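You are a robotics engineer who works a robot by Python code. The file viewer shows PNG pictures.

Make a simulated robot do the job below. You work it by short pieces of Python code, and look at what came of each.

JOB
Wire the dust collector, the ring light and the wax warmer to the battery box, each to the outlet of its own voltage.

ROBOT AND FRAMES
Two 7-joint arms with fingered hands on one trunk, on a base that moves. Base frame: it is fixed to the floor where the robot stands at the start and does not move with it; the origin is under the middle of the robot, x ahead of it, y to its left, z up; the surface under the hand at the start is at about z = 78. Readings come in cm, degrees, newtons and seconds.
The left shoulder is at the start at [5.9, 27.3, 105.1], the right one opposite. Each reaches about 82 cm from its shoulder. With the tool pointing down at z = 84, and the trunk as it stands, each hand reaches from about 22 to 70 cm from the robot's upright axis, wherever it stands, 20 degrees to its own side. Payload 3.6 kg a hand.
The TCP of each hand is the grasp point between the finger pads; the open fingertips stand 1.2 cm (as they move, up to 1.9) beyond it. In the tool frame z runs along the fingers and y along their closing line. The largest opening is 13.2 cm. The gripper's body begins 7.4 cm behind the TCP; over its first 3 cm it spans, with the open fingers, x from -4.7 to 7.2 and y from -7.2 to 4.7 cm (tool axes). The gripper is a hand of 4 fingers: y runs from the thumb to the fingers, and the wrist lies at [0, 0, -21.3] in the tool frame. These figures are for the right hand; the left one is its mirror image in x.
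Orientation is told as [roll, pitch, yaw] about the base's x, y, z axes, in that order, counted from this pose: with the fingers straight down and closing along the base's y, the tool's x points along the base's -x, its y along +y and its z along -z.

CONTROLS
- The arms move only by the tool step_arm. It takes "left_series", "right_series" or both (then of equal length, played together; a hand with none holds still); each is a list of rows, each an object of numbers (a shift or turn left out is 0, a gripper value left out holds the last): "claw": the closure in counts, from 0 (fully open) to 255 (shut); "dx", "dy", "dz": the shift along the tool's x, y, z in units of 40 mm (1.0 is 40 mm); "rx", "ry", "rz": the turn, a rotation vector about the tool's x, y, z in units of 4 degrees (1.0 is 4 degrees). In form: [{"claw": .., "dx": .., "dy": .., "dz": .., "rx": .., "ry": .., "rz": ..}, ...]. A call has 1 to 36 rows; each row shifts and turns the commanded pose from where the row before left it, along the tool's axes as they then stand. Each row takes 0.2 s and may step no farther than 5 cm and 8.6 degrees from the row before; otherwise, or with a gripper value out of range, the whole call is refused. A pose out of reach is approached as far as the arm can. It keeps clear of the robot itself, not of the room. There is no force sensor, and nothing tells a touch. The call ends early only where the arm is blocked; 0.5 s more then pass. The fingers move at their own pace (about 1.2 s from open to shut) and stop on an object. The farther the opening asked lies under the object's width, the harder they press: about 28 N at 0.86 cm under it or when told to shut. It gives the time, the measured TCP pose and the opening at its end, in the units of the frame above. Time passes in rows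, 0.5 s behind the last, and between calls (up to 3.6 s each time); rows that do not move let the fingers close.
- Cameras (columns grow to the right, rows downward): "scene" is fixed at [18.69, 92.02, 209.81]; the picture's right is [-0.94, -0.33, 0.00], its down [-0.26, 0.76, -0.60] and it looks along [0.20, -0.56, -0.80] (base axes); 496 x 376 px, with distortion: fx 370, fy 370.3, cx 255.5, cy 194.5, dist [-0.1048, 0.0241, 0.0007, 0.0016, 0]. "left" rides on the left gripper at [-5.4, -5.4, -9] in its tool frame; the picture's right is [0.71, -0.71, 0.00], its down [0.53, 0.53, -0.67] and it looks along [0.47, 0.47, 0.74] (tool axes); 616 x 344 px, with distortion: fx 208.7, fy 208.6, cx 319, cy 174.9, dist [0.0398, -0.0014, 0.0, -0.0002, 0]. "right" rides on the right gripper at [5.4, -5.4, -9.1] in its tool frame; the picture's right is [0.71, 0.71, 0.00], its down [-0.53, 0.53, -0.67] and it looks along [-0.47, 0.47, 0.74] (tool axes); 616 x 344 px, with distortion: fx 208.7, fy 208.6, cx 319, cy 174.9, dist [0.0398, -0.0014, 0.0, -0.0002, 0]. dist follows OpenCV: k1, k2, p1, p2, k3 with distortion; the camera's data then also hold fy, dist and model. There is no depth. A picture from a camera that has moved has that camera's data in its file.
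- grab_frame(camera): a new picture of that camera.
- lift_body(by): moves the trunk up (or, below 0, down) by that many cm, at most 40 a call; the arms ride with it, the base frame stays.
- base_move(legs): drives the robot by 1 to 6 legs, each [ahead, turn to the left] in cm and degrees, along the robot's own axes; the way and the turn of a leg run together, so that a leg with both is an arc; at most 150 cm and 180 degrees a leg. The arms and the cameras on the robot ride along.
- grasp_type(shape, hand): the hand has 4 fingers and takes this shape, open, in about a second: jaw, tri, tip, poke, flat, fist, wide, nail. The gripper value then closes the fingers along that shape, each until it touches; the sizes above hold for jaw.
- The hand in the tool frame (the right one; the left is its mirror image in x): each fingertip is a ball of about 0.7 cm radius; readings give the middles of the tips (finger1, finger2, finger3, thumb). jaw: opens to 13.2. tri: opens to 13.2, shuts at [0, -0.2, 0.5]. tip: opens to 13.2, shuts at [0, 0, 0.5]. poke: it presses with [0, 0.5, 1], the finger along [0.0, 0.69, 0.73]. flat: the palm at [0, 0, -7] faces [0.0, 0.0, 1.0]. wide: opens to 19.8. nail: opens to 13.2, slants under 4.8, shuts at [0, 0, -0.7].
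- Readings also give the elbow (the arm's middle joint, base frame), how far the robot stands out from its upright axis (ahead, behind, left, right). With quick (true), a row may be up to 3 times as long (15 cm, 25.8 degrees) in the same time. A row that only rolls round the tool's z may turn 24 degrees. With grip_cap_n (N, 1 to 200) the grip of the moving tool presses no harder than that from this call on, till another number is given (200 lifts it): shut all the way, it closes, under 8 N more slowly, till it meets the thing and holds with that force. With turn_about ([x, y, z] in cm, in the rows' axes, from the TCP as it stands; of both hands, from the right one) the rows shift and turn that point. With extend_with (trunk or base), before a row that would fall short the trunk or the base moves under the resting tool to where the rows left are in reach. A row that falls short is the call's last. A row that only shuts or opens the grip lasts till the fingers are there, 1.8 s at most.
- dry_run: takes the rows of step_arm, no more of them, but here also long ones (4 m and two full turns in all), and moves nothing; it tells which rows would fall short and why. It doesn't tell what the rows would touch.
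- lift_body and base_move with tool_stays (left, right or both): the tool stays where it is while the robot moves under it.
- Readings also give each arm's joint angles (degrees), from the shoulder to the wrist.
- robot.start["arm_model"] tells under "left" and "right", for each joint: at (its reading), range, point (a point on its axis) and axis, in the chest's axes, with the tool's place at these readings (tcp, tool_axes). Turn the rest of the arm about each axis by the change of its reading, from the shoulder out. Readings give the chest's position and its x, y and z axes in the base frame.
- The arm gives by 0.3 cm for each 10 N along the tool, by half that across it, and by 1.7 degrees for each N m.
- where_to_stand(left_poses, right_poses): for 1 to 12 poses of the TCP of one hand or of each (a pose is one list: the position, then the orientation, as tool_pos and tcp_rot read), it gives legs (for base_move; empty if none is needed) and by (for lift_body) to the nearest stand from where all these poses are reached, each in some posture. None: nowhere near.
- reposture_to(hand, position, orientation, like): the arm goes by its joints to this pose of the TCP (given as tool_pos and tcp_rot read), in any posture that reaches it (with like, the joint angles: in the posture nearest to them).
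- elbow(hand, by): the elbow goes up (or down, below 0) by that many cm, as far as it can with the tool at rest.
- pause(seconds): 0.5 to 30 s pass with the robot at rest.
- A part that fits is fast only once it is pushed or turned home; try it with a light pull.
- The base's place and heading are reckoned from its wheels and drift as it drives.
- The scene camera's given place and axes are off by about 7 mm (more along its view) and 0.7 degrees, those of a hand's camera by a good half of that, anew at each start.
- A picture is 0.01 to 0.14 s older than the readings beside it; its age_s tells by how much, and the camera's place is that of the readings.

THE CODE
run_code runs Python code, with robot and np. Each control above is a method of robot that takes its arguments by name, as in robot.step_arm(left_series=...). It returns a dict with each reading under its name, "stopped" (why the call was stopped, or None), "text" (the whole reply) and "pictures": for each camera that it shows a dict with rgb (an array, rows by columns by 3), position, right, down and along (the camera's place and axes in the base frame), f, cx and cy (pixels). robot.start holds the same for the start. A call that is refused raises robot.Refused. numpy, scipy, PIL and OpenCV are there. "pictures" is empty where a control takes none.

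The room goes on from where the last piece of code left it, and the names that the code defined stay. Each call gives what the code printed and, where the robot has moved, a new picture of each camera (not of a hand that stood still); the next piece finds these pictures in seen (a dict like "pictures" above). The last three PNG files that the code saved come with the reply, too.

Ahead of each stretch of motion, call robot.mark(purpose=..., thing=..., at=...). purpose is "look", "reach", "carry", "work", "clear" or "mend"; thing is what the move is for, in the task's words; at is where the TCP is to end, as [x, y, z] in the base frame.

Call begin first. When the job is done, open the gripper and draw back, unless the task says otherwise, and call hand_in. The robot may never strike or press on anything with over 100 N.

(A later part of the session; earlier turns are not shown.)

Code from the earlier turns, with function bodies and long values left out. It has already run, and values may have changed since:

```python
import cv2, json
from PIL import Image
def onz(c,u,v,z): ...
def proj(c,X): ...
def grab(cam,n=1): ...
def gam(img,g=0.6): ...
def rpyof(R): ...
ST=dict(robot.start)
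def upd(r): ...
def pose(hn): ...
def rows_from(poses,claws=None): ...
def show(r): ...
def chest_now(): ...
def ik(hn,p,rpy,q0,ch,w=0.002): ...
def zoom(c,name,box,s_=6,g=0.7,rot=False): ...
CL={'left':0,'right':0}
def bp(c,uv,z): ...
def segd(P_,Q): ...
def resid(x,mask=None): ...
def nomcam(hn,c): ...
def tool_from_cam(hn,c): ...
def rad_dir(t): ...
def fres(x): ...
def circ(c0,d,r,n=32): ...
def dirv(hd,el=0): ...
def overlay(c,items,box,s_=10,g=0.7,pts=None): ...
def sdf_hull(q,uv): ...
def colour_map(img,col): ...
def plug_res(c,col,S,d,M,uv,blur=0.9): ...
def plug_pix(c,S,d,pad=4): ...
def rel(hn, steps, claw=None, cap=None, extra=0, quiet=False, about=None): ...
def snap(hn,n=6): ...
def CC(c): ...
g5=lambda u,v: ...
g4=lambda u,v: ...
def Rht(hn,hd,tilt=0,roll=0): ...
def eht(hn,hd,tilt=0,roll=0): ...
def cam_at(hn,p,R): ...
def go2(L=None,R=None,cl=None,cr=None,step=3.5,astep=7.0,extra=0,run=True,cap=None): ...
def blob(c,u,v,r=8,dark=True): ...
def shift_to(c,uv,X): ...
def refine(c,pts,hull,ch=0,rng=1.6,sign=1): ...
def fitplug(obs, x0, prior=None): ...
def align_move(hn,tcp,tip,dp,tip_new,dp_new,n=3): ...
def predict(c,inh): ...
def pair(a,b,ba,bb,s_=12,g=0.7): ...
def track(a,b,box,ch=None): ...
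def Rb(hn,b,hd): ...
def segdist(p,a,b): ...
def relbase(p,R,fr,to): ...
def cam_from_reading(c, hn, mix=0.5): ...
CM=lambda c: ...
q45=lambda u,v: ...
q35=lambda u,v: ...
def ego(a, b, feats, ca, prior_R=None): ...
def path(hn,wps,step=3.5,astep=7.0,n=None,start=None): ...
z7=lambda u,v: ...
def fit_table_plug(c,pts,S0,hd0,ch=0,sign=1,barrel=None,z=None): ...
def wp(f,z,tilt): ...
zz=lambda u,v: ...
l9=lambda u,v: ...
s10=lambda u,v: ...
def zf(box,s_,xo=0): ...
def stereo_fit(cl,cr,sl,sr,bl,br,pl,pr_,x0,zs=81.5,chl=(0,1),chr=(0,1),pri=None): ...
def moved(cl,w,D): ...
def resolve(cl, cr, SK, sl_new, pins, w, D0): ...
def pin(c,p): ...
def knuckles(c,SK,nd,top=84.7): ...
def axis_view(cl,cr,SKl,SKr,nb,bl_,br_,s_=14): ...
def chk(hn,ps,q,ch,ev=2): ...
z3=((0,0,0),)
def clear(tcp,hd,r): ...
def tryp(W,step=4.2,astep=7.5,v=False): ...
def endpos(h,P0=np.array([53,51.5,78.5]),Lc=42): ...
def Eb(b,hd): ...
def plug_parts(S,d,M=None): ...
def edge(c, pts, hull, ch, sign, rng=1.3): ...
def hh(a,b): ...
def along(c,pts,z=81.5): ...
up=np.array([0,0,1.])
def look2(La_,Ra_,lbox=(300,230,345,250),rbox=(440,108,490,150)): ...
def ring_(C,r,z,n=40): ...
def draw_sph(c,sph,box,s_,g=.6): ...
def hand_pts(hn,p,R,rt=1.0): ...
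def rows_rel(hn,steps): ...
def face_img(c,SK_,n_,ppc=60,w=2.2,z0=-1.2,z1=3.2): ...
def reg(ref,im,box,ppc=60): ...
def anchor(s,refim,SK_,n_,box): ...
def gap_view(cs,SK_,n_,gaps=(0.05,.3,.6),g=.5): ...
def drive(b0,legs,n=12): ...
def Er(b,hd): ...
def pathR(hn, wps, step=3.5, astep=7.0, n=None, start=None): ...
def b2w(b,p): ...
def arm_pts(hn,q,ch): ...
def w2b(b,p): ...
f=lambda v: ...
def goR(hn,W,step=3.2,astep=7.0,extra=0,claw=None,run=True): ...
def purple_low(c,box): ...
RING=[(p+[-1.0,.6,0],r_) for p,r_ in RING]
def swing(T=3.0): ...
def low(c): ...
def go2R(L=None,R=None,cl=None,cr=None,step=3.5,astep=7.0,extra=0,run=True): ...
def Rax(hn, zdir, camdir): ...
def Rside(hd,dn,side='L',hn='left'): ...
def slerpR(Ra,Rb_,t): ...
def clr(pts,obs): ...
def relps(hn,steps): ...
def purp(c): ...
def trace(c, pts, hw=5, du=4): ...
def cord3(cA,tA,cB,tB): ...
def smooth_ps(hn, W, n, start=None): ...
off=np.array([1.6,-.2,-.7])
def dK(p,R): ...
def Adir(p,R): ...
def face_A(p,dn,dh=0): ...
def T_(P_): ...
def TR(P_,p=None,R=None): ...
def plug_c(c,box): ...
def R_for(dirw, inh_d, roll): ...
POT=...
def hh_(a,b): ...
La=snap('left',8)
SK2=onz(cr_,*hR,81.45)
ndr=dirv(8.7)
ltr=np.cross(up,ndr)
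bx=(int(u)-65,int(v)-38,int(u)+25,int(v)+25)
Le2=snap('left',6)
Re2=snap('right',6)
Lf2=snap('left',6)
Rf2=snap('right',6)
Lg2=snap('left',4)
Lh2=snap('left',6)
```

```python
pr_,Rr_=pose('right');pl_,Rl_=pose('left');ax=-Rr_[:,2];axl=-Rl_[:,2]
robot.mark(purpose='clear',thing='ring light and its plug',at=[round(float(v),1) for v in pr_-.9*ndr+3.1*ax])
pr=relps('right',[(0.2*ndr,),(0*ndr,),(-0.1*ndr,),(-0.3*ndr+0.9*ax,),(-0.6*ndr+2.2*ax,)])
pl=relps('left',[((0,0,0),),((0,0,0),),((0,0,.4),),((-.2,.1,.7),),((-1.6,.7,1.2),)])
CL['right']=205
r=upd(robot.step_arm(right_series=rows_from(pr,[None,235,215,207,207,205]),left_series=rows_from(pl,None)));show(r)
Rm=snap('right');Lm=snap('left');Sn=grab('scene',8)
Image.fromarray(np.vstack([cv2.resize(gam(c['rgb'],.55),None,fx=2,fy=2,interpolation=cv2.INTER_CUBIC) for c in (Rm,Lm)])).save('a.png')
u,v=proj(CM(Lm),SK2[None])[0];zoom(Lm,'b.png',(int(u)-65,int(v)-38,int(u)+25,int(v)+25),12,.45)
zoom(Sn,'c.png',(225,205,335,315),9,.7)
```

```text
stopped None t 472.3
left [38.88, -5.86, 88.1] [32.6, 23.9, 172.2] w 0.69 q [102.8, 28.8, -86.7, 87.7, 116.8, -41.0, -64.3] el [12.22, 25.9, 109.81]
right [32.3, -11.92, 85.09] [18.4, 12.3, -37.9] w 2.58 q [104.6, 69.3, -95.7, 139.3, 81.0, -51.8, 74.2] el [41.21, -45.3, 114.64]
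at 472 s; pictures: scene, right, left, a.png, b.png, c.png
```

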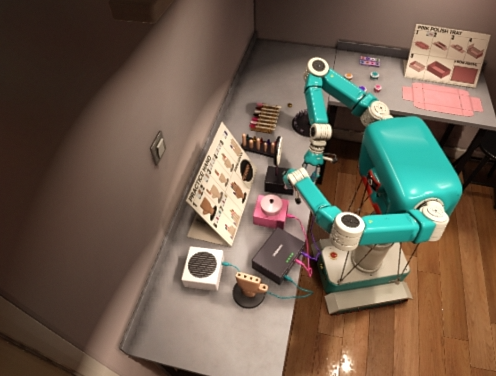

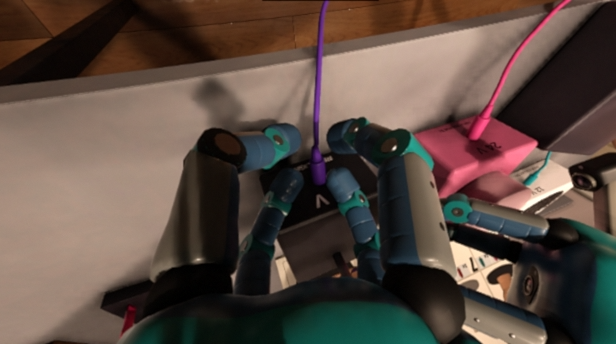

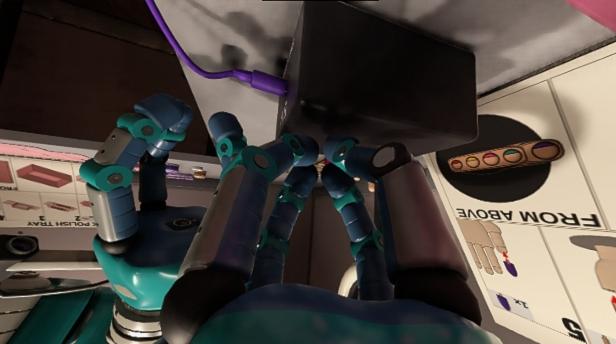

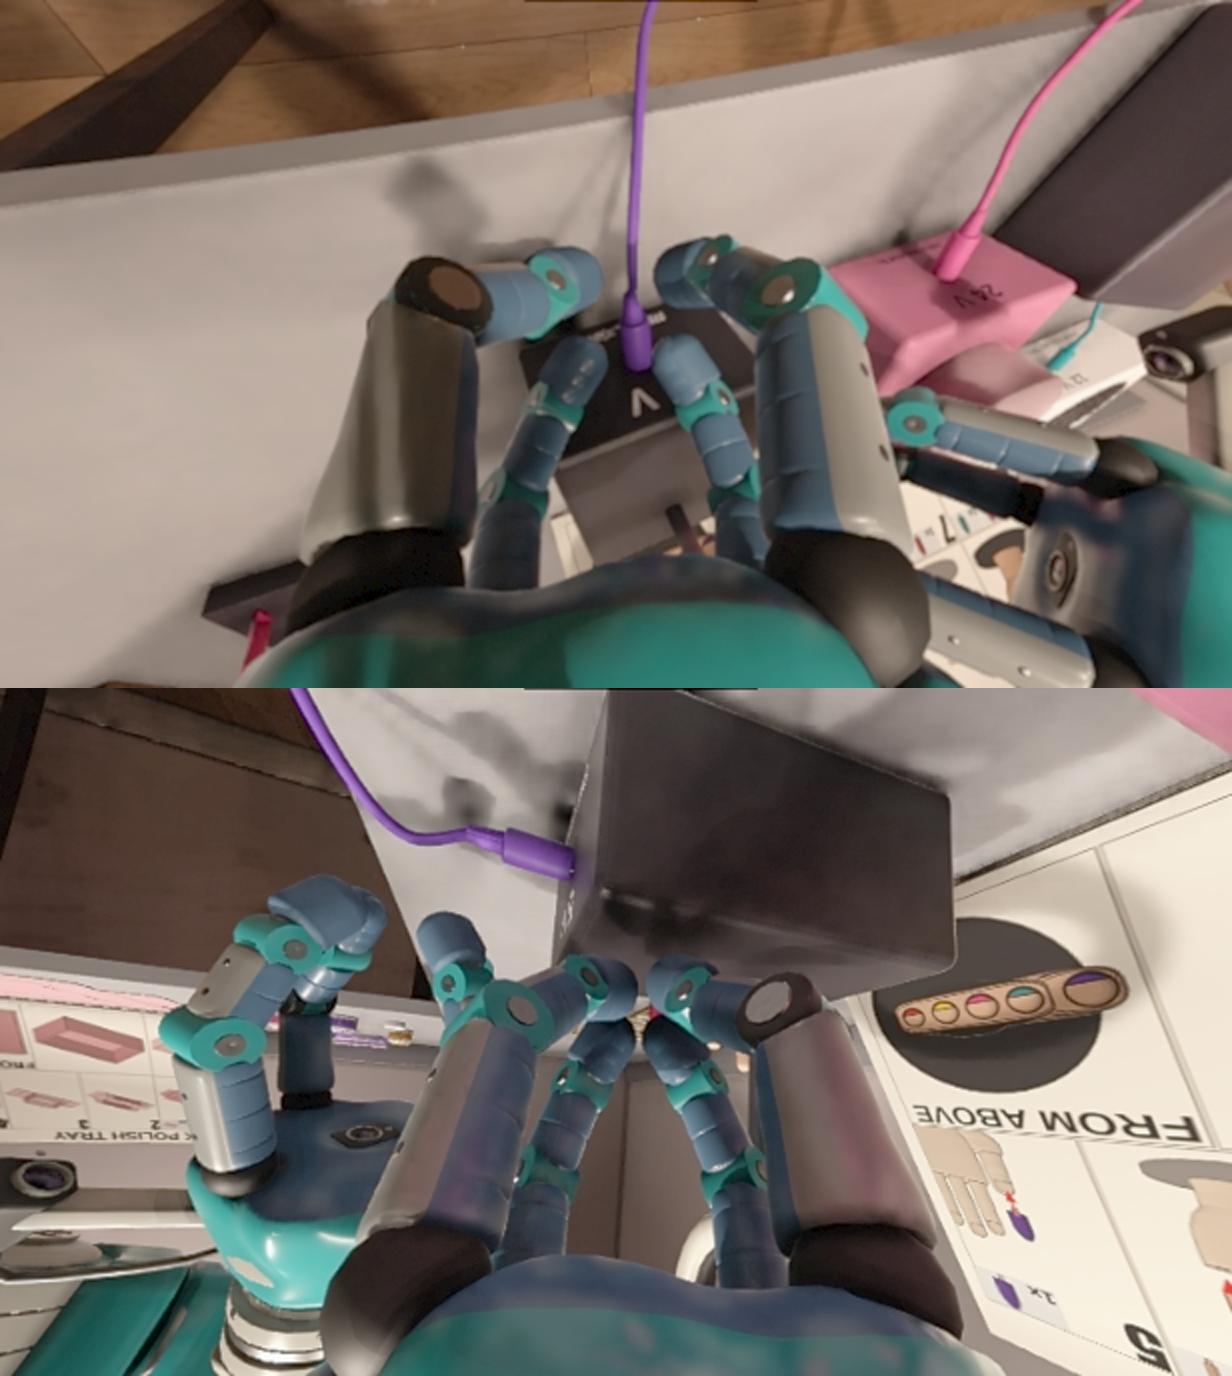

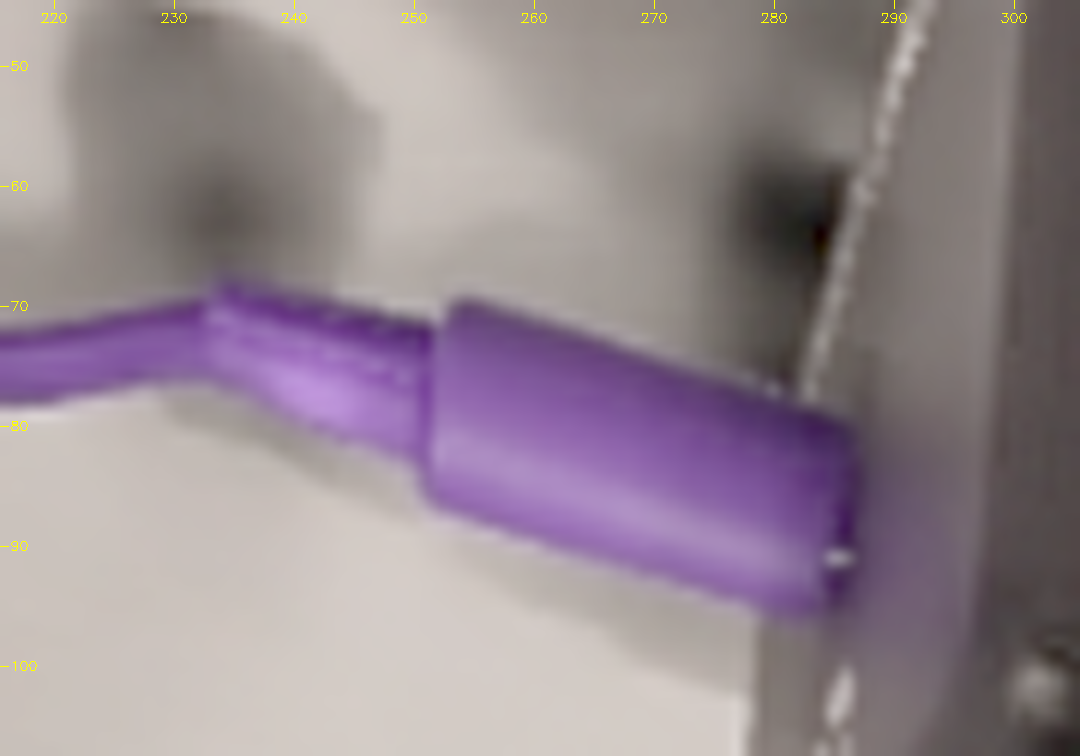

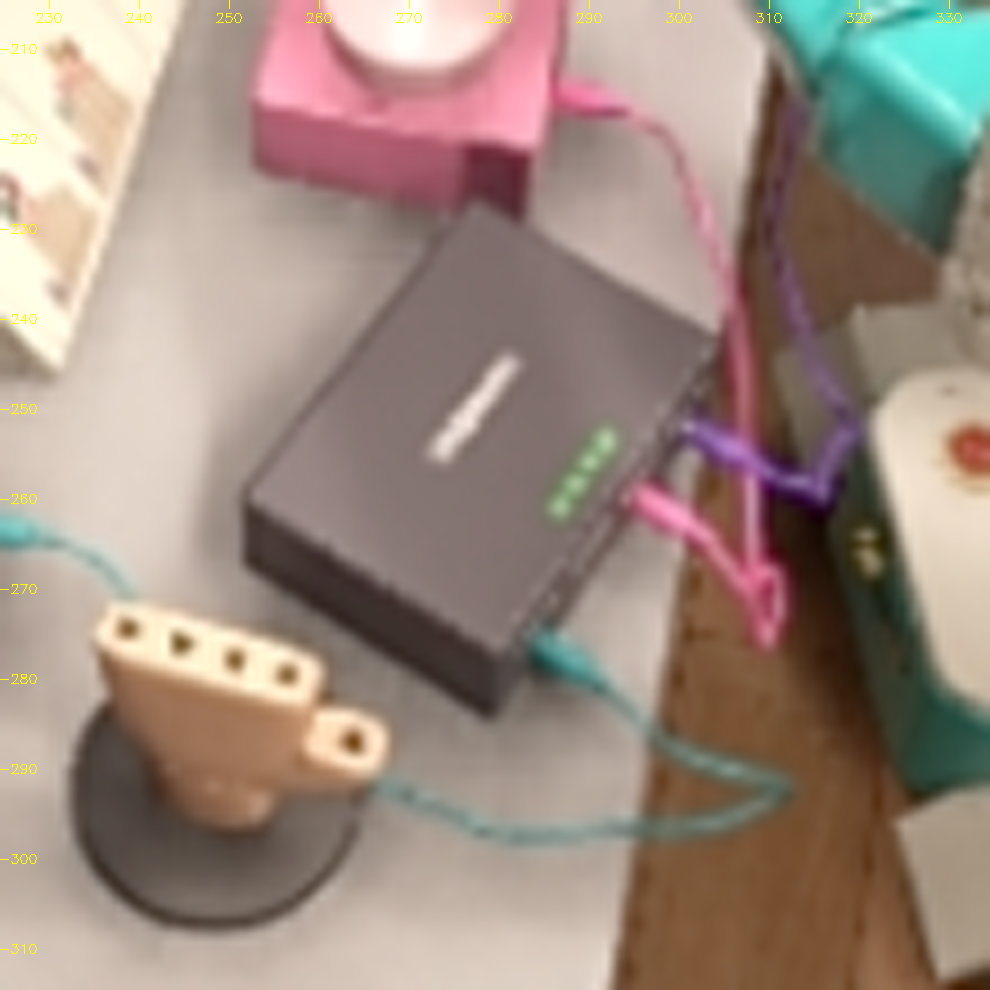

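```python
Lm=snap('left',16)
zoom(Lm,'a.png',(268,35,308,125),12,.45)
zoom(La,'b.png',(274,35,314,125),12,.45)
```

```text
at 472 s; pictures: a.png, b.png
```

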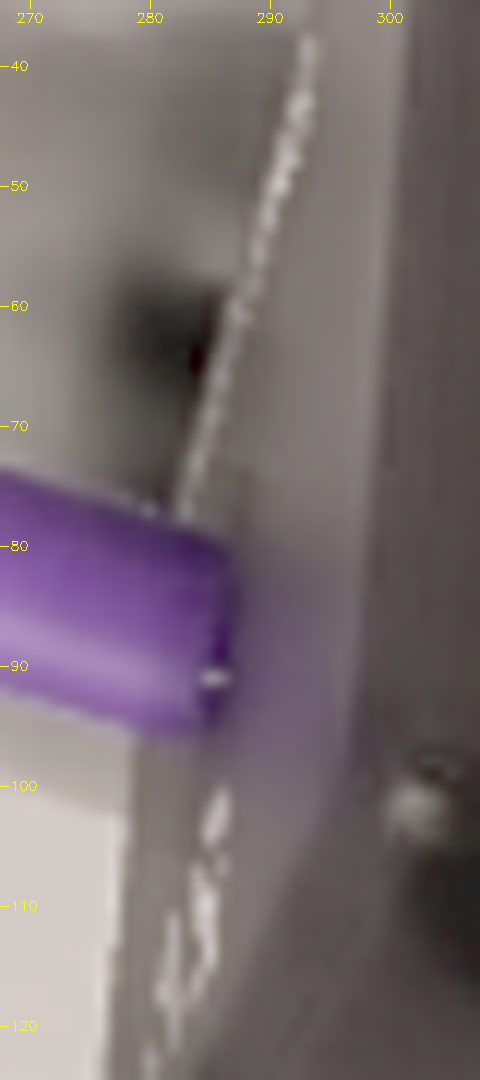

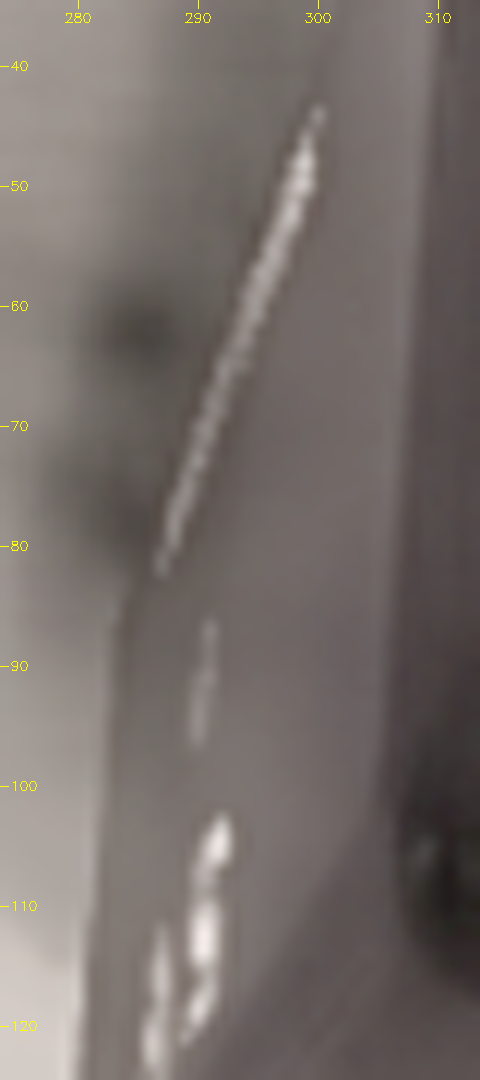

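```python
print('practice hand base',[np.round(onz(Sn,u,v,79.5)+off,1) for u,v in((232.5,293),(265,293),(248.5,307.8))])
ch=chest_now();qL=np.array(ST['left_joint angles']);qR=np.array(ST['right_joint angles'])
nb=dirv(-15.2);lb=np.cross(up,nb);CO=np.array([25.3,19.6,0.])
C0=CO+1.6*lb;Rps=Rht('left',-12,35);print(Rps[:,2])
def tips_w(p,R,rt=.7): return [p+R@np.array([x*rt,y*rt,.5]) for x,y in((1,0),(0,1),(-1,0),(0,-1))]
ahead=max((t@nb) for t in tips_w(np.zeros(3),Rps))+.7;print('tips ahead of TCP',ahead)
P0=C0-(ahead+1.8)*nb+[0,0,84.15];print(P0)
BOX=[(CO+a*nb+b*lb+[0,0,84.2],.5) for a in np.arange(.5,12.4,1) for b in np.arange(.5,17.5,1)]
pl_,Rl_=pose('left');pr_,Rr_=pose('right')
WL=[(np.array([33,-2.5,91.]),Rl_),(np.array([23,12,91.]),slerpR(Rl_,Rps,.6)),(P0+[-1.2,-.6,2.3],Rps),(P0,Rps)]
Rwt=Rb('right',(0.05,-.3,1),5);Pwt=np.array([25,3,90.])
WR=[(np.array([29,-10,89.]),Rr_),(Pwt,Rwt)]
PS=go2R(L=WL,R=WR,step=3.2,run=False);q1,q2=qL.copy(),qR.copy()
for i,((p,R),(pp,RR)) in enumerate(zip(PS['left'],PS['right'])):
    q1,e1,el1=ik('left',p,rpyof(R),q1,ch);q2,e2,el2=ik('right',pp,rpyof(RR),q2,ch);a,b=arm_pts('left',q1,ch),arm_pts('right',q2,ch)
    print(i,np.round(p,1),np.round(q1),e1,'|',np.round(el2),e2,'ringL %.1f ringR %.1f pot %.1f box %.1f mutual %.1f'%(hh_(a,RING),hh_(b,RING),hh_(a,POT),hh_(a,BOX),hh_(a,b)))
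```

```text
practice hand base [array([45.3, 46. , 78.8]), array([34. , 42. , 78.8]), array([37.8, 49.3, 78.8])]
[ 0.56 -0.12 -0.82]
tips ahead of TCP 1.4187986516597006
[22.61 21.99 84.15]
14 DRY: every row is in reach
left fingertips at the last pose, as now bent (base frame): [[22.2, 21.5, 83.4], [23.4, 21.2, 84.2], [23.6, 22.7, 84.3], [22.5, 23.1, 83.3]]
right fingertips at the last pose, as now bent (base frame): [[23.4, 4.3, 90.1], [26.2, 4.5, 90.0], [26.5, 1.9, 89.2], [23.7, 1.7, 89.3]]
0 [38.9 -5.9 88.1] [103.  28. -87.  87. 117. -41. -65.] 0.0 | [ 41. -45. 115.] 0.0 ringL 2.3 ringR 8.9 pot 4.0 box 11.2 mutual 2.6
1 [37.5 -5.3 88.9] [103.  31. -87.  91. 116. -41. -62.] 0.0 | [ 41. -45. 115.] 0.0 ringL 3.0 ringR 9.2 pot 4.4 box 11.4 mutual 2.5
2 [35.1 -4.  90.4] [104.  36. -86.  98. 115. -40. -60.] 0.0 | [ 41. -45. 116.] 0.0 ringL 4.7 ringR 9.9 pot 5.5 box 11.8 mutual 2.8
3 [32.7 -2.3 91. ] [104.  42. -86. 105. 115. -40. -58.] 0.0 | [ 41. -44. 117.] 0.0 ringL 7.2 ringR 10.5 pot 6.4 box 11.4 mutual 3.9
4 [30.5 -0.1 91. ] [104.  48. -87. 111. 112. -38. -54.] 0.0 | [ 41. -43. 117.] 0.0 ringL 10.0 ringR 11.2 pot 7.4 box 10.7 mutual 5.3
5 [28.5  2.2 91. ] [105.  54. -89. 118. 107. -37. -47.] 0.0 | [ 41. -41. 118.] 0.0 ringL 12.8 ringR 11.9 pot 8.9 box 10.4 mutual 6.6
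6 [26.6  4.6 91. ] [106.  59. -90. 124. 101. -36. -37.] 0.0 | [ 41. -39. 118.] 0.0 ringL 15.8 ringR 12.5 pot 10.3 box 10.9 mutual 7.3
7 [25.   7.2 91. ] [106.  65. -92. 129.  95. -36. -28.] 0.0 | [ 41. -37. 118.] 0.0 ringL 18.8 ringR 12.3 pot 11.6 box 9.5 mutual 8.2
8 [23.7 10.  91. ] [107.  70. -93. 133.  89. -38. -20.] 0.0 | [ 41. -36. 118.] 0.0 ringL 21.8 ringR 11.9 pot 12.8 box 8.5 mutual 9.2
9 [22.8 12.9 90.9] [107.  75. -94. 136.  86. -39. -15.] 0.0 | [ 41. -34. 118.] 0.0 ringL 23.9 ringR 11.5 pot 13.5 box 7.6 mutual 10.5
10 [22.2 15.9 90.2] [106.  79. -95. 137.  81. -41.  -9.] 0.0 | [ 40. -32. 118.] 0.0 ringL 25.8 ringR 11.1 pot 13.9 box 6.1 mutual 11.6
11 [21.7 18.6 88.9] [104.  82. -97. 138.  75. -42.  -3.] 0.0 | [ 40. -31. 118.] 0.0 ringL 27.7 ringR 10.6 pot 14.6 box 4.6 mutual 12.7
12 [21.4 21.  87. ] [102.  83. -99. 138.  69. -42.   1.] 0.0 | [ 40. -29. 118.] 0.0 ringL 29.7 ringR 10.0 pot 15.0 box 3.6 mutual 13.6
13 [22.  21.8 85.1] [  99.   82. -100.  135.   65.  -40.    2.] 0.0 | [ 40. -28. 117.] 0.0 ringL 30.3 ringR 9.6 pot 14.4 box 2.3 mutual 13.7
14 [22.6 22.  84.2] [  98.   80. -100.  134.   63.  -39.    3.] 0.0 | [ 39. -28. 117.] 0.0 ringL 30.3 ringR 9.5 pot 13.8 box 1.7 mutual 13.5
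at 472 s; pictures: scene
```

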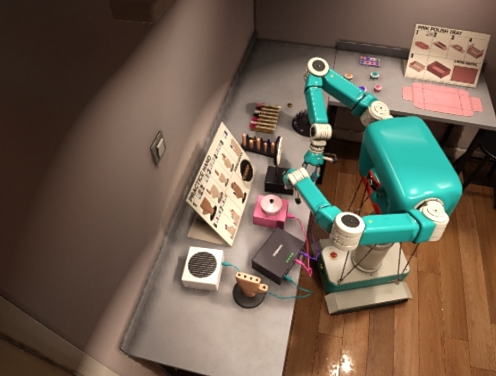

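```python
robot.mark(purpose='mend',thing='battery box: reach its front corner to push it back',at=[22.6,22,84.2])
r=go2R(L=WL,R=WR,cl=246,cr=195,step=3.2)
Lm=snap('left',6);Rm=snap('right',6)
Image.fromarray(np.vstack([cv2.resize(gam(c['rgb'],.55),None,fx=2,fy=2,interpolation=cv2.INTER_CUBIC) for c in (Rm,Lm)])).save('a.png')
u,v=proj(CM(Rm),np.array([[25.5,21,82.5]]))[0];print(u,v);zoom(Rm,'b.png',(int(u)-60,max(0,int(v)-50),min(616,int(u)+60),int(v)+50),9,.5)
```

```text
stopped None t 475.6
left [22.62, 22.18, 84.35] [26.5, 23.9, -141.4] w 0.52 q [106.0, 80.9, -108.0, 134.3, 65.3, -36.2, 2.7] el [-11.16, 39.43, 113.85]
right [24.94, 2.71, 90.12] [11.1, 12.4, -38.7] w 3.06 q [115.6, 38.3, -86.4, 113.7, 102.0, -60.4, 77.2] el [39.08, -28.08, 116.89]
461.22290056512037 106.00614385334356
at 476 s; pictures: scene, right, left, a.png, b.png
```

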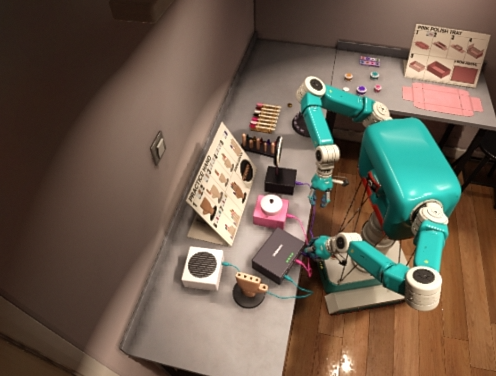

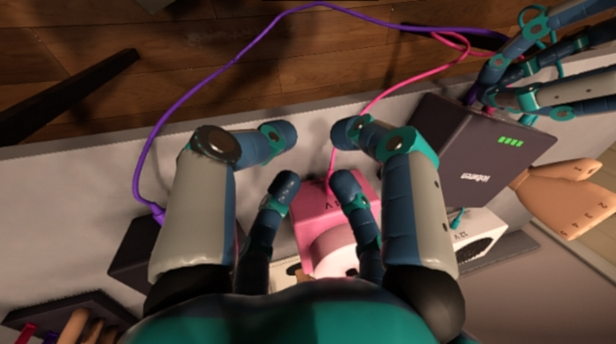

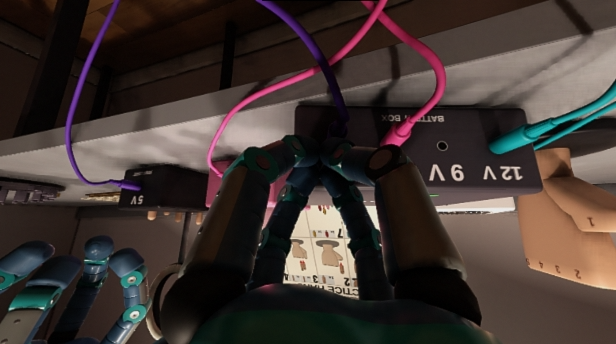

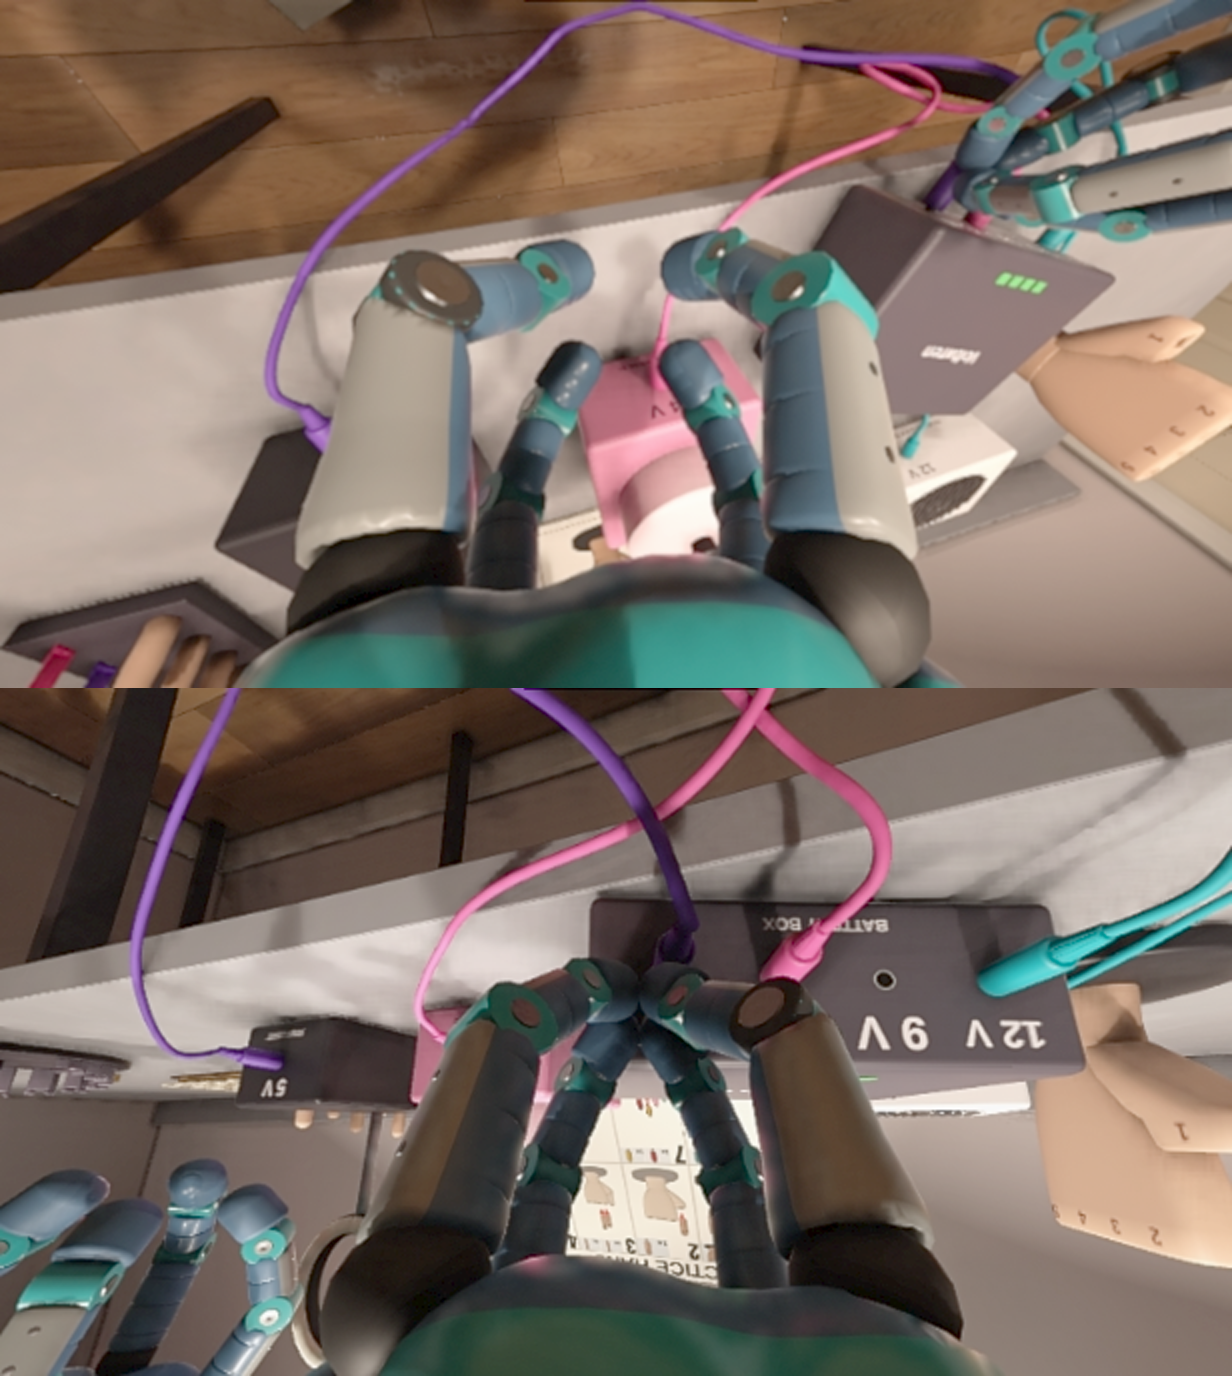

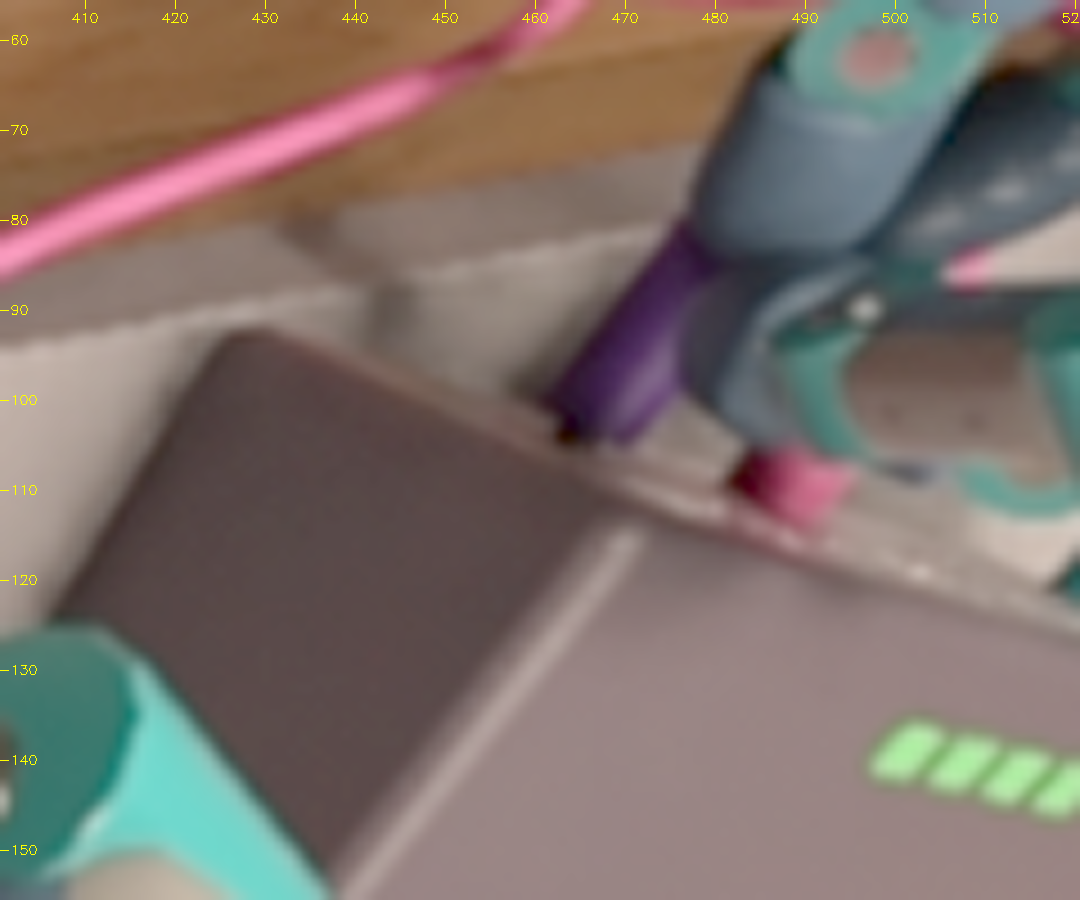

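```python
robot.mark(purpose='mend',thing='battery box: push it back to its place',at=[27.8,18.9,84.1])
st=[(1.0*nb+[0,-.15,-.25],),(0.7*nb,)]
for k,(L_,a_) in enumerate(((.5,-42),(.8,-42),(.9,-39),(.9,-36),(.8,-34),(.55,-32))):
    st.append((L_*dirv(a_),(0,0,3.0*L_)))
r=rel('left',st,extra=1)
Lm=snap('left',6);Rm=snap('right',6);Sn=grab('scene',8)
Image.fromarray(np.vstack([cv2.resize(gam(c['rgb'],.55),None,fx=2,fy=2,interpolation=cv2.INTER_CUBIC) for c in (Rm,Lm)])).save('a.png')
zoom(Sn,'c.png',(225,205,335,315),9,.7)
```

```text
stopped None t 477.8 left [27.43, 18.72, 83.95] [26.3, 23.8, -127.9] w 0.5 [[-1.0, -0.1, 0.65], [0.1, 0.72, 0.49], [0.78, -0.02, 0.54], [0.04, -0.99, 0.42]]
at 478 s; pictures: scene, left, a.png, c.png
```

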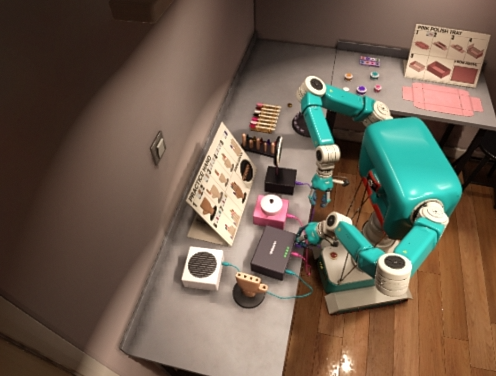

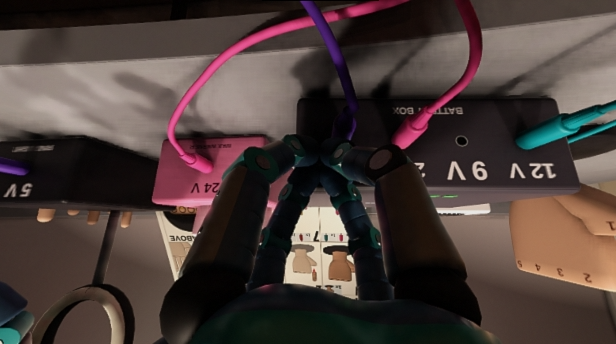

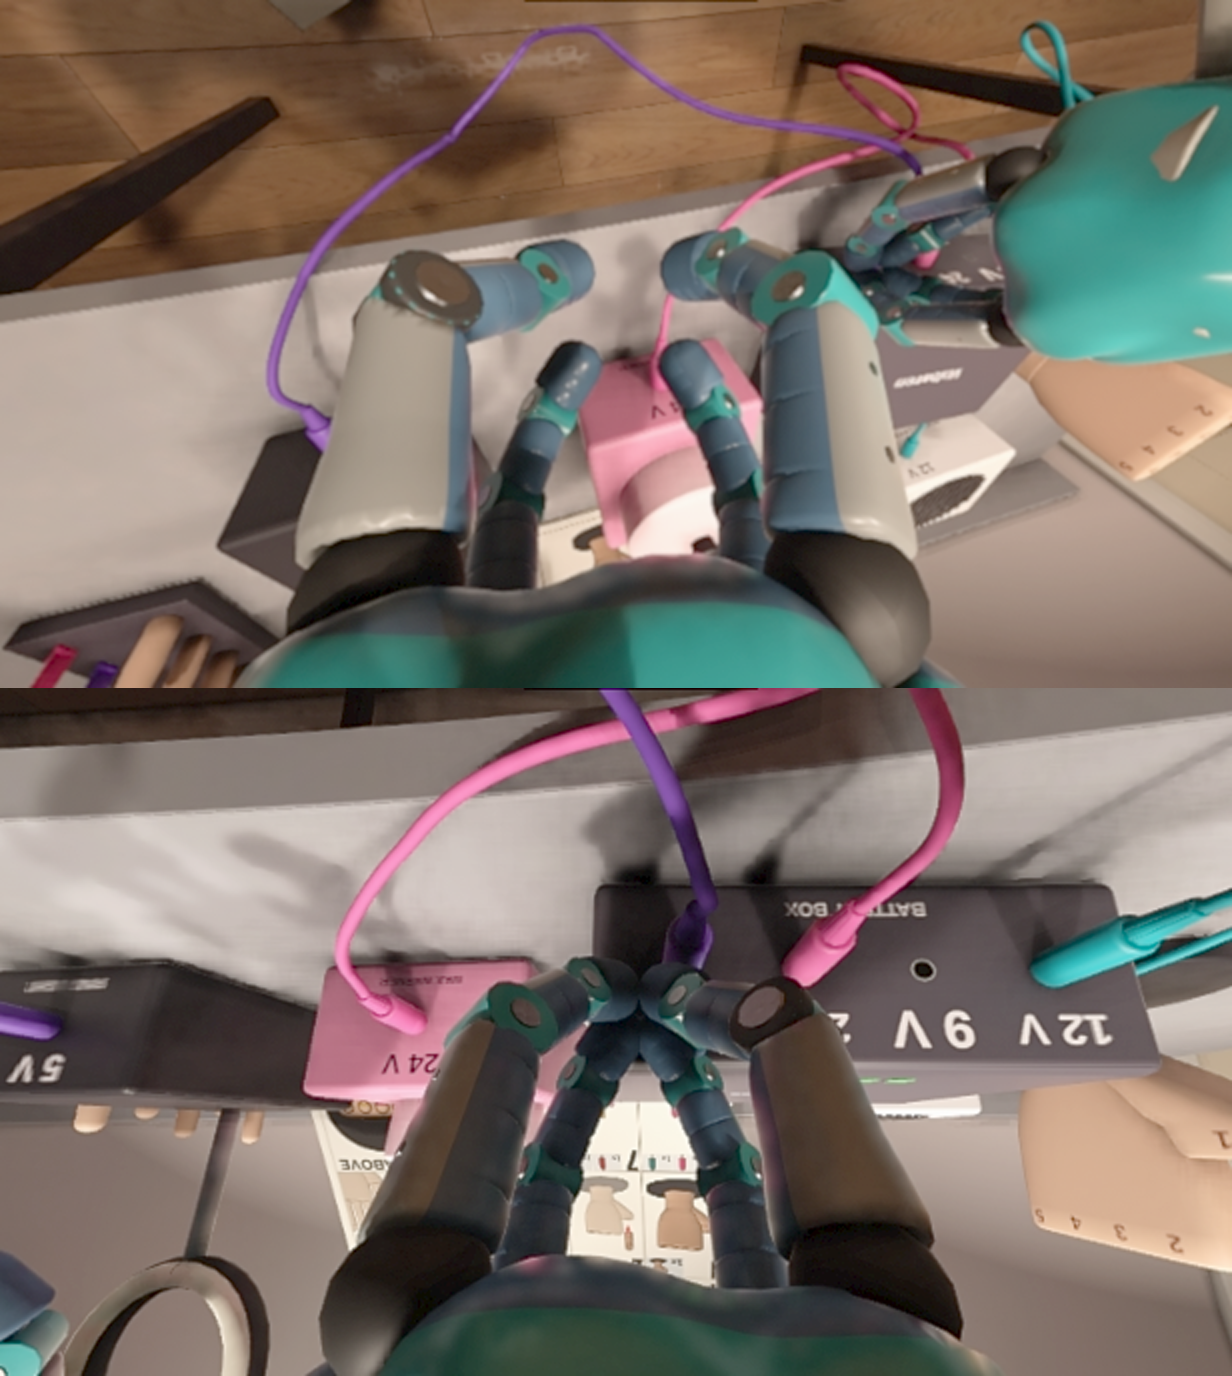

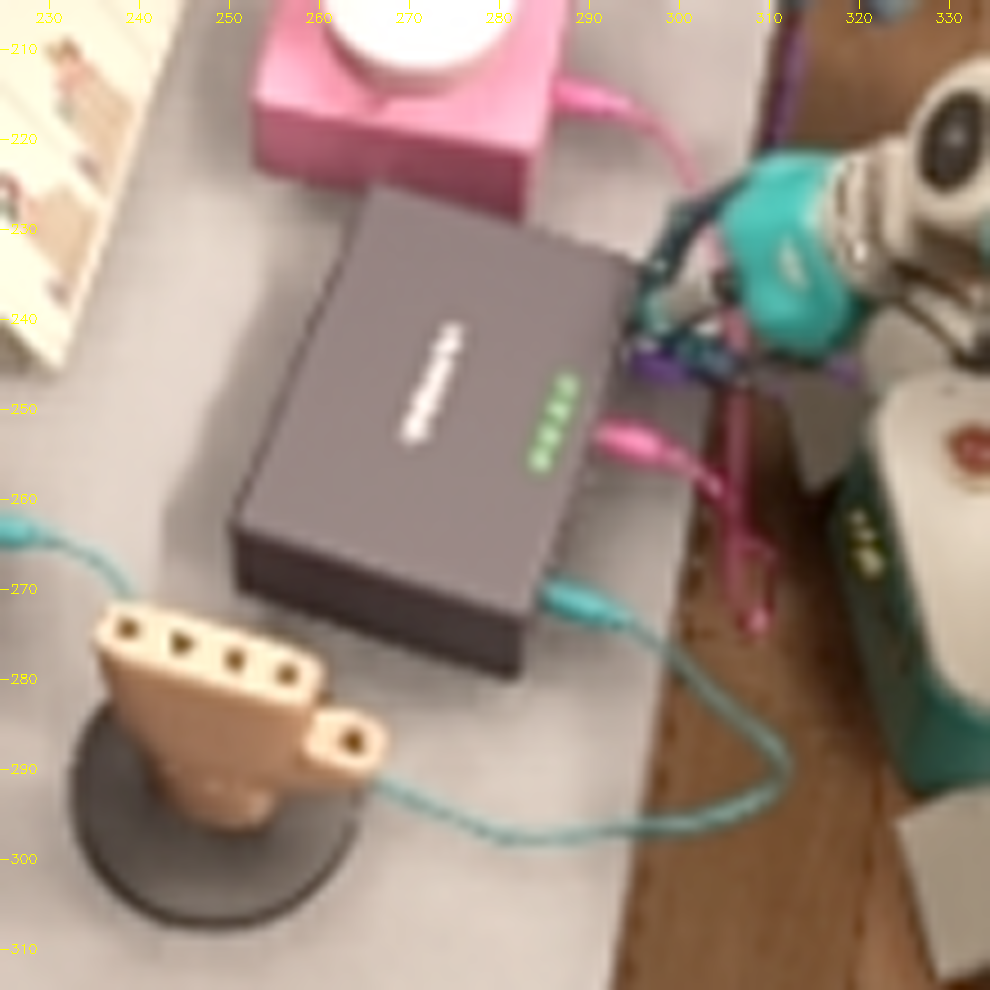

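```python
def boxpose(px):
    P_=np.array([onz(Sn,u,v,85.4)+off for u,v in px]);d_=(P_[3]-P_[0])+(P_[2]-P_[1]);l_=(P_[1]-P_[0])+(P_[2]-P_[3])
    print(np.round(P_,1),'centre',P_.mean(0),'heading %.1f %.1f'%(np.degrees(np.arctan2(d_[1],d_[0])),np.degrees(np.arctan2(l_[1],l_[0]))-90))
boxpose([(295.8,234),(283,273),(250.5,262.5),(265.7,225)])
```

```text
[[29.6 17.5 84.7]
 [29.6 34.9 84.7]
 [42.1 34.8 84.7]
 [41.9 17.5 84.7]] centre [35.81 26.18 84.7 ] heading -0.3 -0.3
at 478 s; pictures: none, as the robot has not moved
```

```python
ch=chest_now();qL=np.array(ST['left_joint angles']);qR=np.array(ST['right_joint angles'])
pl_,Rl_=pose('left');pr_,Rr_=pose('right');nb=dirv(-.3);lb=np.cross(up,nb);CO=np.array([29.3,17.2,0.])
BOX=[(CO+a*nb+b*lb+[0,0,84.2],.5) for a in np.arange(.5,12.4,1) for b in np.arange(.5,17.5,1)]
Rbr=Rb('left',(-.22,.22,1),-37);Pbr=np.array([35.0,27.2,86.9])
WL=[(pl_+[-.9,.3,1.3],Rl_),(np.array([27.5,22,88.5]),slerpR(Rl_,Rbr,.3)),(np.array([33,26,88.8]),slerpR(Rl_,Rbr,.85)),(Pbr,Rbr)]
SA=np.array([26.8,19.9,81.45]);RgA=Rb('right',(-.12,-.2,1),0);GA=SA-1.6*nb-0.7*RgA[:,2]
WR=[(np.array([24,7,89.8]),slerpR(Rr_,RgA,.4)),(GA-5.5*RgA[:,2]+[-.3,-2,0],RgA),(GA-3.3*RgA[:,2],RgA)]
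pl=pathR('left',WL,step=2.2);pr=pathR('right',WR,step=2.8);k=4
pr=[pr[0]]*k+pr;n=max(len(pl),len(pr));pl+=[pl[-1]]*(n-len(pl));pr+=[pr[-1]]*(n-len(pr));q1,q2=qL.copy(),qR.copy()
for i,((p,R),(pp,RR)) in enumerate(zip(pl,pr)):
    q1,e1,el1=ik('left',p,rpyof(R),q1,ch);q2,e2,el2=ik('right',pp,rpyof(RR),q2,ch);a,b=arm_pts('left',q1,ch),arm_pts('right',q2,ch)
    print(i,np.round(p,1),e1,'|',np.round(pp,1),np.round(q2),np.round(el2),e2,'ringR %.1f boxL %.1f boxR %.1f mutual %.1f'%(hh_(b,RING),hh_(a,BOX),hh_(b,BOX),hh_(a,b)))
kw=dict(left_series=rows_from(pl,list(np.linspace(246,240,n))),right_series=rows_from(pr,list(np.linspace(195,198,n))))
print(robot.dry_run(**kw)['text'][:80]);print(ik('right',GA,rpyof(RgA),q2,ch),hh_(hand_pts('right',GA,RgA,rt=2.1),BOX),hh_(hand_pts('right',GA,RgA,rt=2.1),hand_pts('left',Pbr,Rbr)))
```

```text
0 [27.4 18.7 84. ] 0.0 | [24.8  2.8 90.1] [115.  38. -87. 113. 101. -60.  77.] [ 39. -28. 117.] 0.0 ringR 9.8 boxL 0.4 boxR 14.3 mutual 9.4
1 [26.7 18.9 84.8] 0.0 | [24.8  2.8 90.1] [115.  38. -87. 113. 101. -60.  77.] [ 39. -28. 117.] 0.0 ringR 9.8 boxL 1.2 boxR 14.3 mutual 9.5
2 [26.7 19.7 86.5] 0.0 | [24.8  2.8 90.1] [115.  38. -87. 113. 101. -60.  77.] [ 39. -28. 117.] 0.0 ringR 9.8 boxL 2.1 boxR 14.3 mutual 10.4
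3 [27.1 21.  87.9] 0.0 | [24.8  2.8 90.1] [115.  38. -87. 113. 101. -60.  77.] [ 39. -28. 117.] 0.0 ringR 9.8 boxL 3.0 boxR 14.3 mutual 11.4
4 [27.7 22.3 88.5] 0.0 | [24.8  2.8 90.1] [115.  38. -87. 113. 101. -60.  77.] [ 39. -28. 117.] 0.0 ringR 9.8 boxL 3.2 boxR 14.3 mutual 12.5
5 [28.8 23.4 88.7] 0.0 | [24.4  4.2 90. ] [116.  35. -87. 110. 101. -61.  78.] [ 38. -26. 117.] 0.0 ringR 10.1 boxL 2.8 boxR 13.2 mutual 12.3
6 [30.4 24.4 88.7] 0.0 | [24.   6.8 89.8] [118.  29. -88. 104. 102. -63.  79.] [ 37. -23. 117.] 0.0 ringR 10.2 boxL 2.7 boxR 11.2 mutual 11.1
7 [32.1 25.4 88.8] 0.0 | [24.   9.4 89.5] [119.  23. -88.  96. 102. -65.  78.] [ 35. -21. 117.] 0.0 ringR 10.5 boxL 2.8 boxR 9.1 mutual 10.1
8 [33.7 26.4 88.5] 0.0 | [24. 12. 89.] [119.  18. -89.  89. 103. -66.  77.] [ 34. -18. 116.] 0.0 ringR 10.4 boxL 2.5 boxR 7.2 mutual 9.6
9 [34.6 27.  87.4] 0.0 | [24.1 14.6 88.3] [119.  12. -90.  80. 103. -68.  74.] [ 32. -16. 115.] 0.0 ringR 10.1 boxL 1.4 boxR 5.5 mutual 8.7
10 [35.  27.2 86.9] 0.0 | [24.2 17.  87.3] [119.   7. -90.  72. 104. -69.  71.] [ 30. -14. 114.] 0.0 ringR 10.2 boxL 0.9 boxR 4.5 mutual 7.2
11 [35.  27.2 86.9] 0.0 | [24.5 18.5 86. ] [117.   4. -91.  66. 104. -68.  68.] [ 29. -13. 112.] 0.0 ringR 10.1 boxL 0.9 boxR 3.3 mutual 5.5
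12 [35.  27.2 86.9] 0.0 | [24.7 19.1 85.3] [117.   2. -91.  63. 104. -68.  67.] [ 29. -13. 112.] 0.0 ringR 10.2 boxL 0.9 boxR 2.7 mutual 4.9
right hand would fall short: row 12 (row 12: the arm would meet the robot's body
(array([113.52,  -0.64, -93.31,  59.99, 102.21, -65.88,  66.18]), 0.0, array([ 28.5 , -11.92, 109.56])) 1.0706377928391473 4.465969171911421
at 478 s; pictures: scene
```

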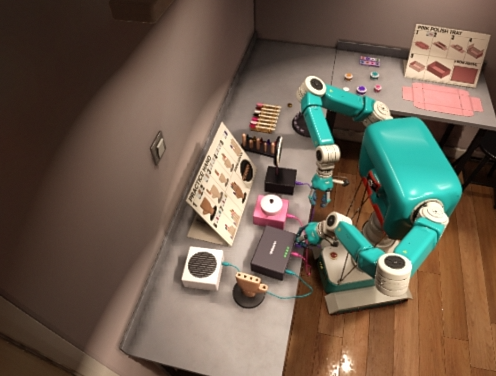

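```python
print(robot.dry_run(**kw)['text'][:700])
for b_ in ((-.1,-.35,1),(-.05,-.45,1),(-.05,-.3,1)):
    RgA=Rb('right',b_,0);GA=SA-1.6*nb-0.7*RgA[:,2]
    WR=[(np.array([24,7,89.8]),slerpR(Rr_,RgA,.4)),(GA-5.5*RgA[:,2]+[-.3,-2,0],RgA),(GA-3.3*RgA[:,2],RgA),(GA,RgA),(GA-.9*nb,RgA)]
    pr=pathR('right',WR,step=2.8);print(b_,ik('right',GA,rpyof(RgA),qR,ch),round(hh_(hand_pts('right',GA,RgA,rt=2.1),BOX),2),robot.dry_run(right_series=rows_from(pr,None))['text'][:200])
```

```text
right hand would fall short: row 12 (row 12: the arm would meet the robot's body; short by 1.0 cm and 0.0 degrees; the last pose is in reach with the trunk moved by -20.0 cm; with extend_with the robot looks for a place from which the rows are in reach)
left fingertips at the last pose, as now bent (base frame): [[34.6, 27.1, 86.3], [35.6, 26.6, 86.7], [36.3, 27.4, 86.7], [35.4, 28.2, 86.3]]
right fingertips at the last pose, as now bent (base frame): [[23.4, 20.9, 85.1], [26.5, 20.9, 85.4], [26.6, 17.8, 84.8], [23.5, 17.9, 84.5]]
(-0.1, -0.35, 1) (array([111.85,   5.51, -93.03,  71.43,  94.66, -57.2 ,  74.06]), 0.0, array([ 31.29, -13.96, 109.99])) 1.16 right hand would fall short: row 10 (row 10: the arm would meet the robot's body; short by 0.8 cm and 0.0 degrees; the last pose is in reach with the trunk moved by -20.0 cm; with extend_with the robo
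(-0.05, -0.45, 1) (array([109.94,   9.24, -92.74,  76.76,  91.07, -51.48,  76.98]), 0.0, array([ 33.05, -15.41, 109.73])) 1.12 every row is in reach
right fingertips at the last pose, as now bent (base frame): [[22.9, 21.4, 82.3], [26.0, 21.4, 82.4], [26.1, 18.6, 81.1], [23.0, 18.6, 81.0]]
(-0.05, -0.3, 1) (array([110.83,   4.48, -91.6 ,  67.12,  99.21, -59.89,  68.62]), 0.0, array([ 31.07, -13.67, 109.34])) 0.94 right hand would fall short: row 7 (row 7: the arm would meet the other arm; short by 0.8 cm and 0.0 degrees; the last pose is in reach with the trunk moved by -20.0 cm; with extend_with the robot loo
at 478 s; pictures: scene
```

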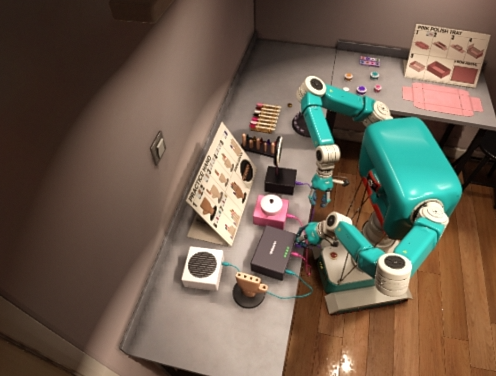

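```python
RgA=Rb('right',(-.07,-.46,1),0);GA=SA-1.6*nb-0.7*RgA[:,2]
WR=[(np.array([24.5,7,89.5]),slerpR(Rr_,RgA,.5)),(GA-5.8*RgA[:,2]+[-.3,-1.5,0],RgA),(GA-3.0*RgA[:,2],RgA)]
pl=pathR('left',WL,step=2.2);pr=pathR('right',WR,step=2.6);k=4
pr=[pr[0]]*k+pr;n=max(len(pl),len(pr));pl+=[pl[-1]]*(n-len(pl));pr+=[pr[-1]]*(n-len(pr))
kw=dict(left_series=rows_from(pl,list(np.linspace(246,240,n))),right_series=rows_from(pr,list(np.linspace(195,197,n))))
d=robot.dry_run(**kw);print(d['text'][:200])
if 'every row is in reach' in d['text']:
    robot.mark(purpose='mend',thing="ring light lead: reach its battery plug to press it home again",at=[round(float(v),1) for v in GA])
    r=upd(robot.step_arm(**kw));show(r);CL.update(left=240,right=197)
    Lm=snap('left',8);Rm=snap('right',8)
    Image.fromarray(np.vstack([cv2.resize(gam(c['rgb'],.55),None,fx=2,fy=2,interpolation=cv2.INTER_CUBIC) for c in (Rm,Lm)])).save('a.png')
    zoom(Rm,'b.png',(275,105,365,205),10,.45)
    u,v=proj(CM(Lm),SA[None])[0];print(u,v);zoom(Lm,'c.png',(int(u)-50,int(v)-50,int(u)+70,int(v)+45),10,.5)
```

```text
every row is in reach
left fingertips at the last pose, as now bent (base frame): [[34.6, 27.1, 86.3], [35.6, 26.6, 86.7], [36.3, 27.4, 86.7], [35.4, 28.2, 86.3]]
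right fingertips at the last pose, as
stopped None t 480.9
left [35.35, 27.36, 86.95] [13.9, 10.6, -170.9] w 0.65 q [102.3, 54.8, -94.8, 79.7, 117.9, -64.1, -71.8] el [2.33, 35.81, 112.29]
right [25.15, 18.52, 84.92] [20.6, 14.8, -42.2] w 3.05 q [112.3, 13.2, -90.2, 83.1, 89.6, -53.9, 80.6] el [34.14, -16.62, 111.89]
136.21372874013016 64.11548546380433
at 481 s; pictures: scene, right, left, a.png, b.png, c.png
```

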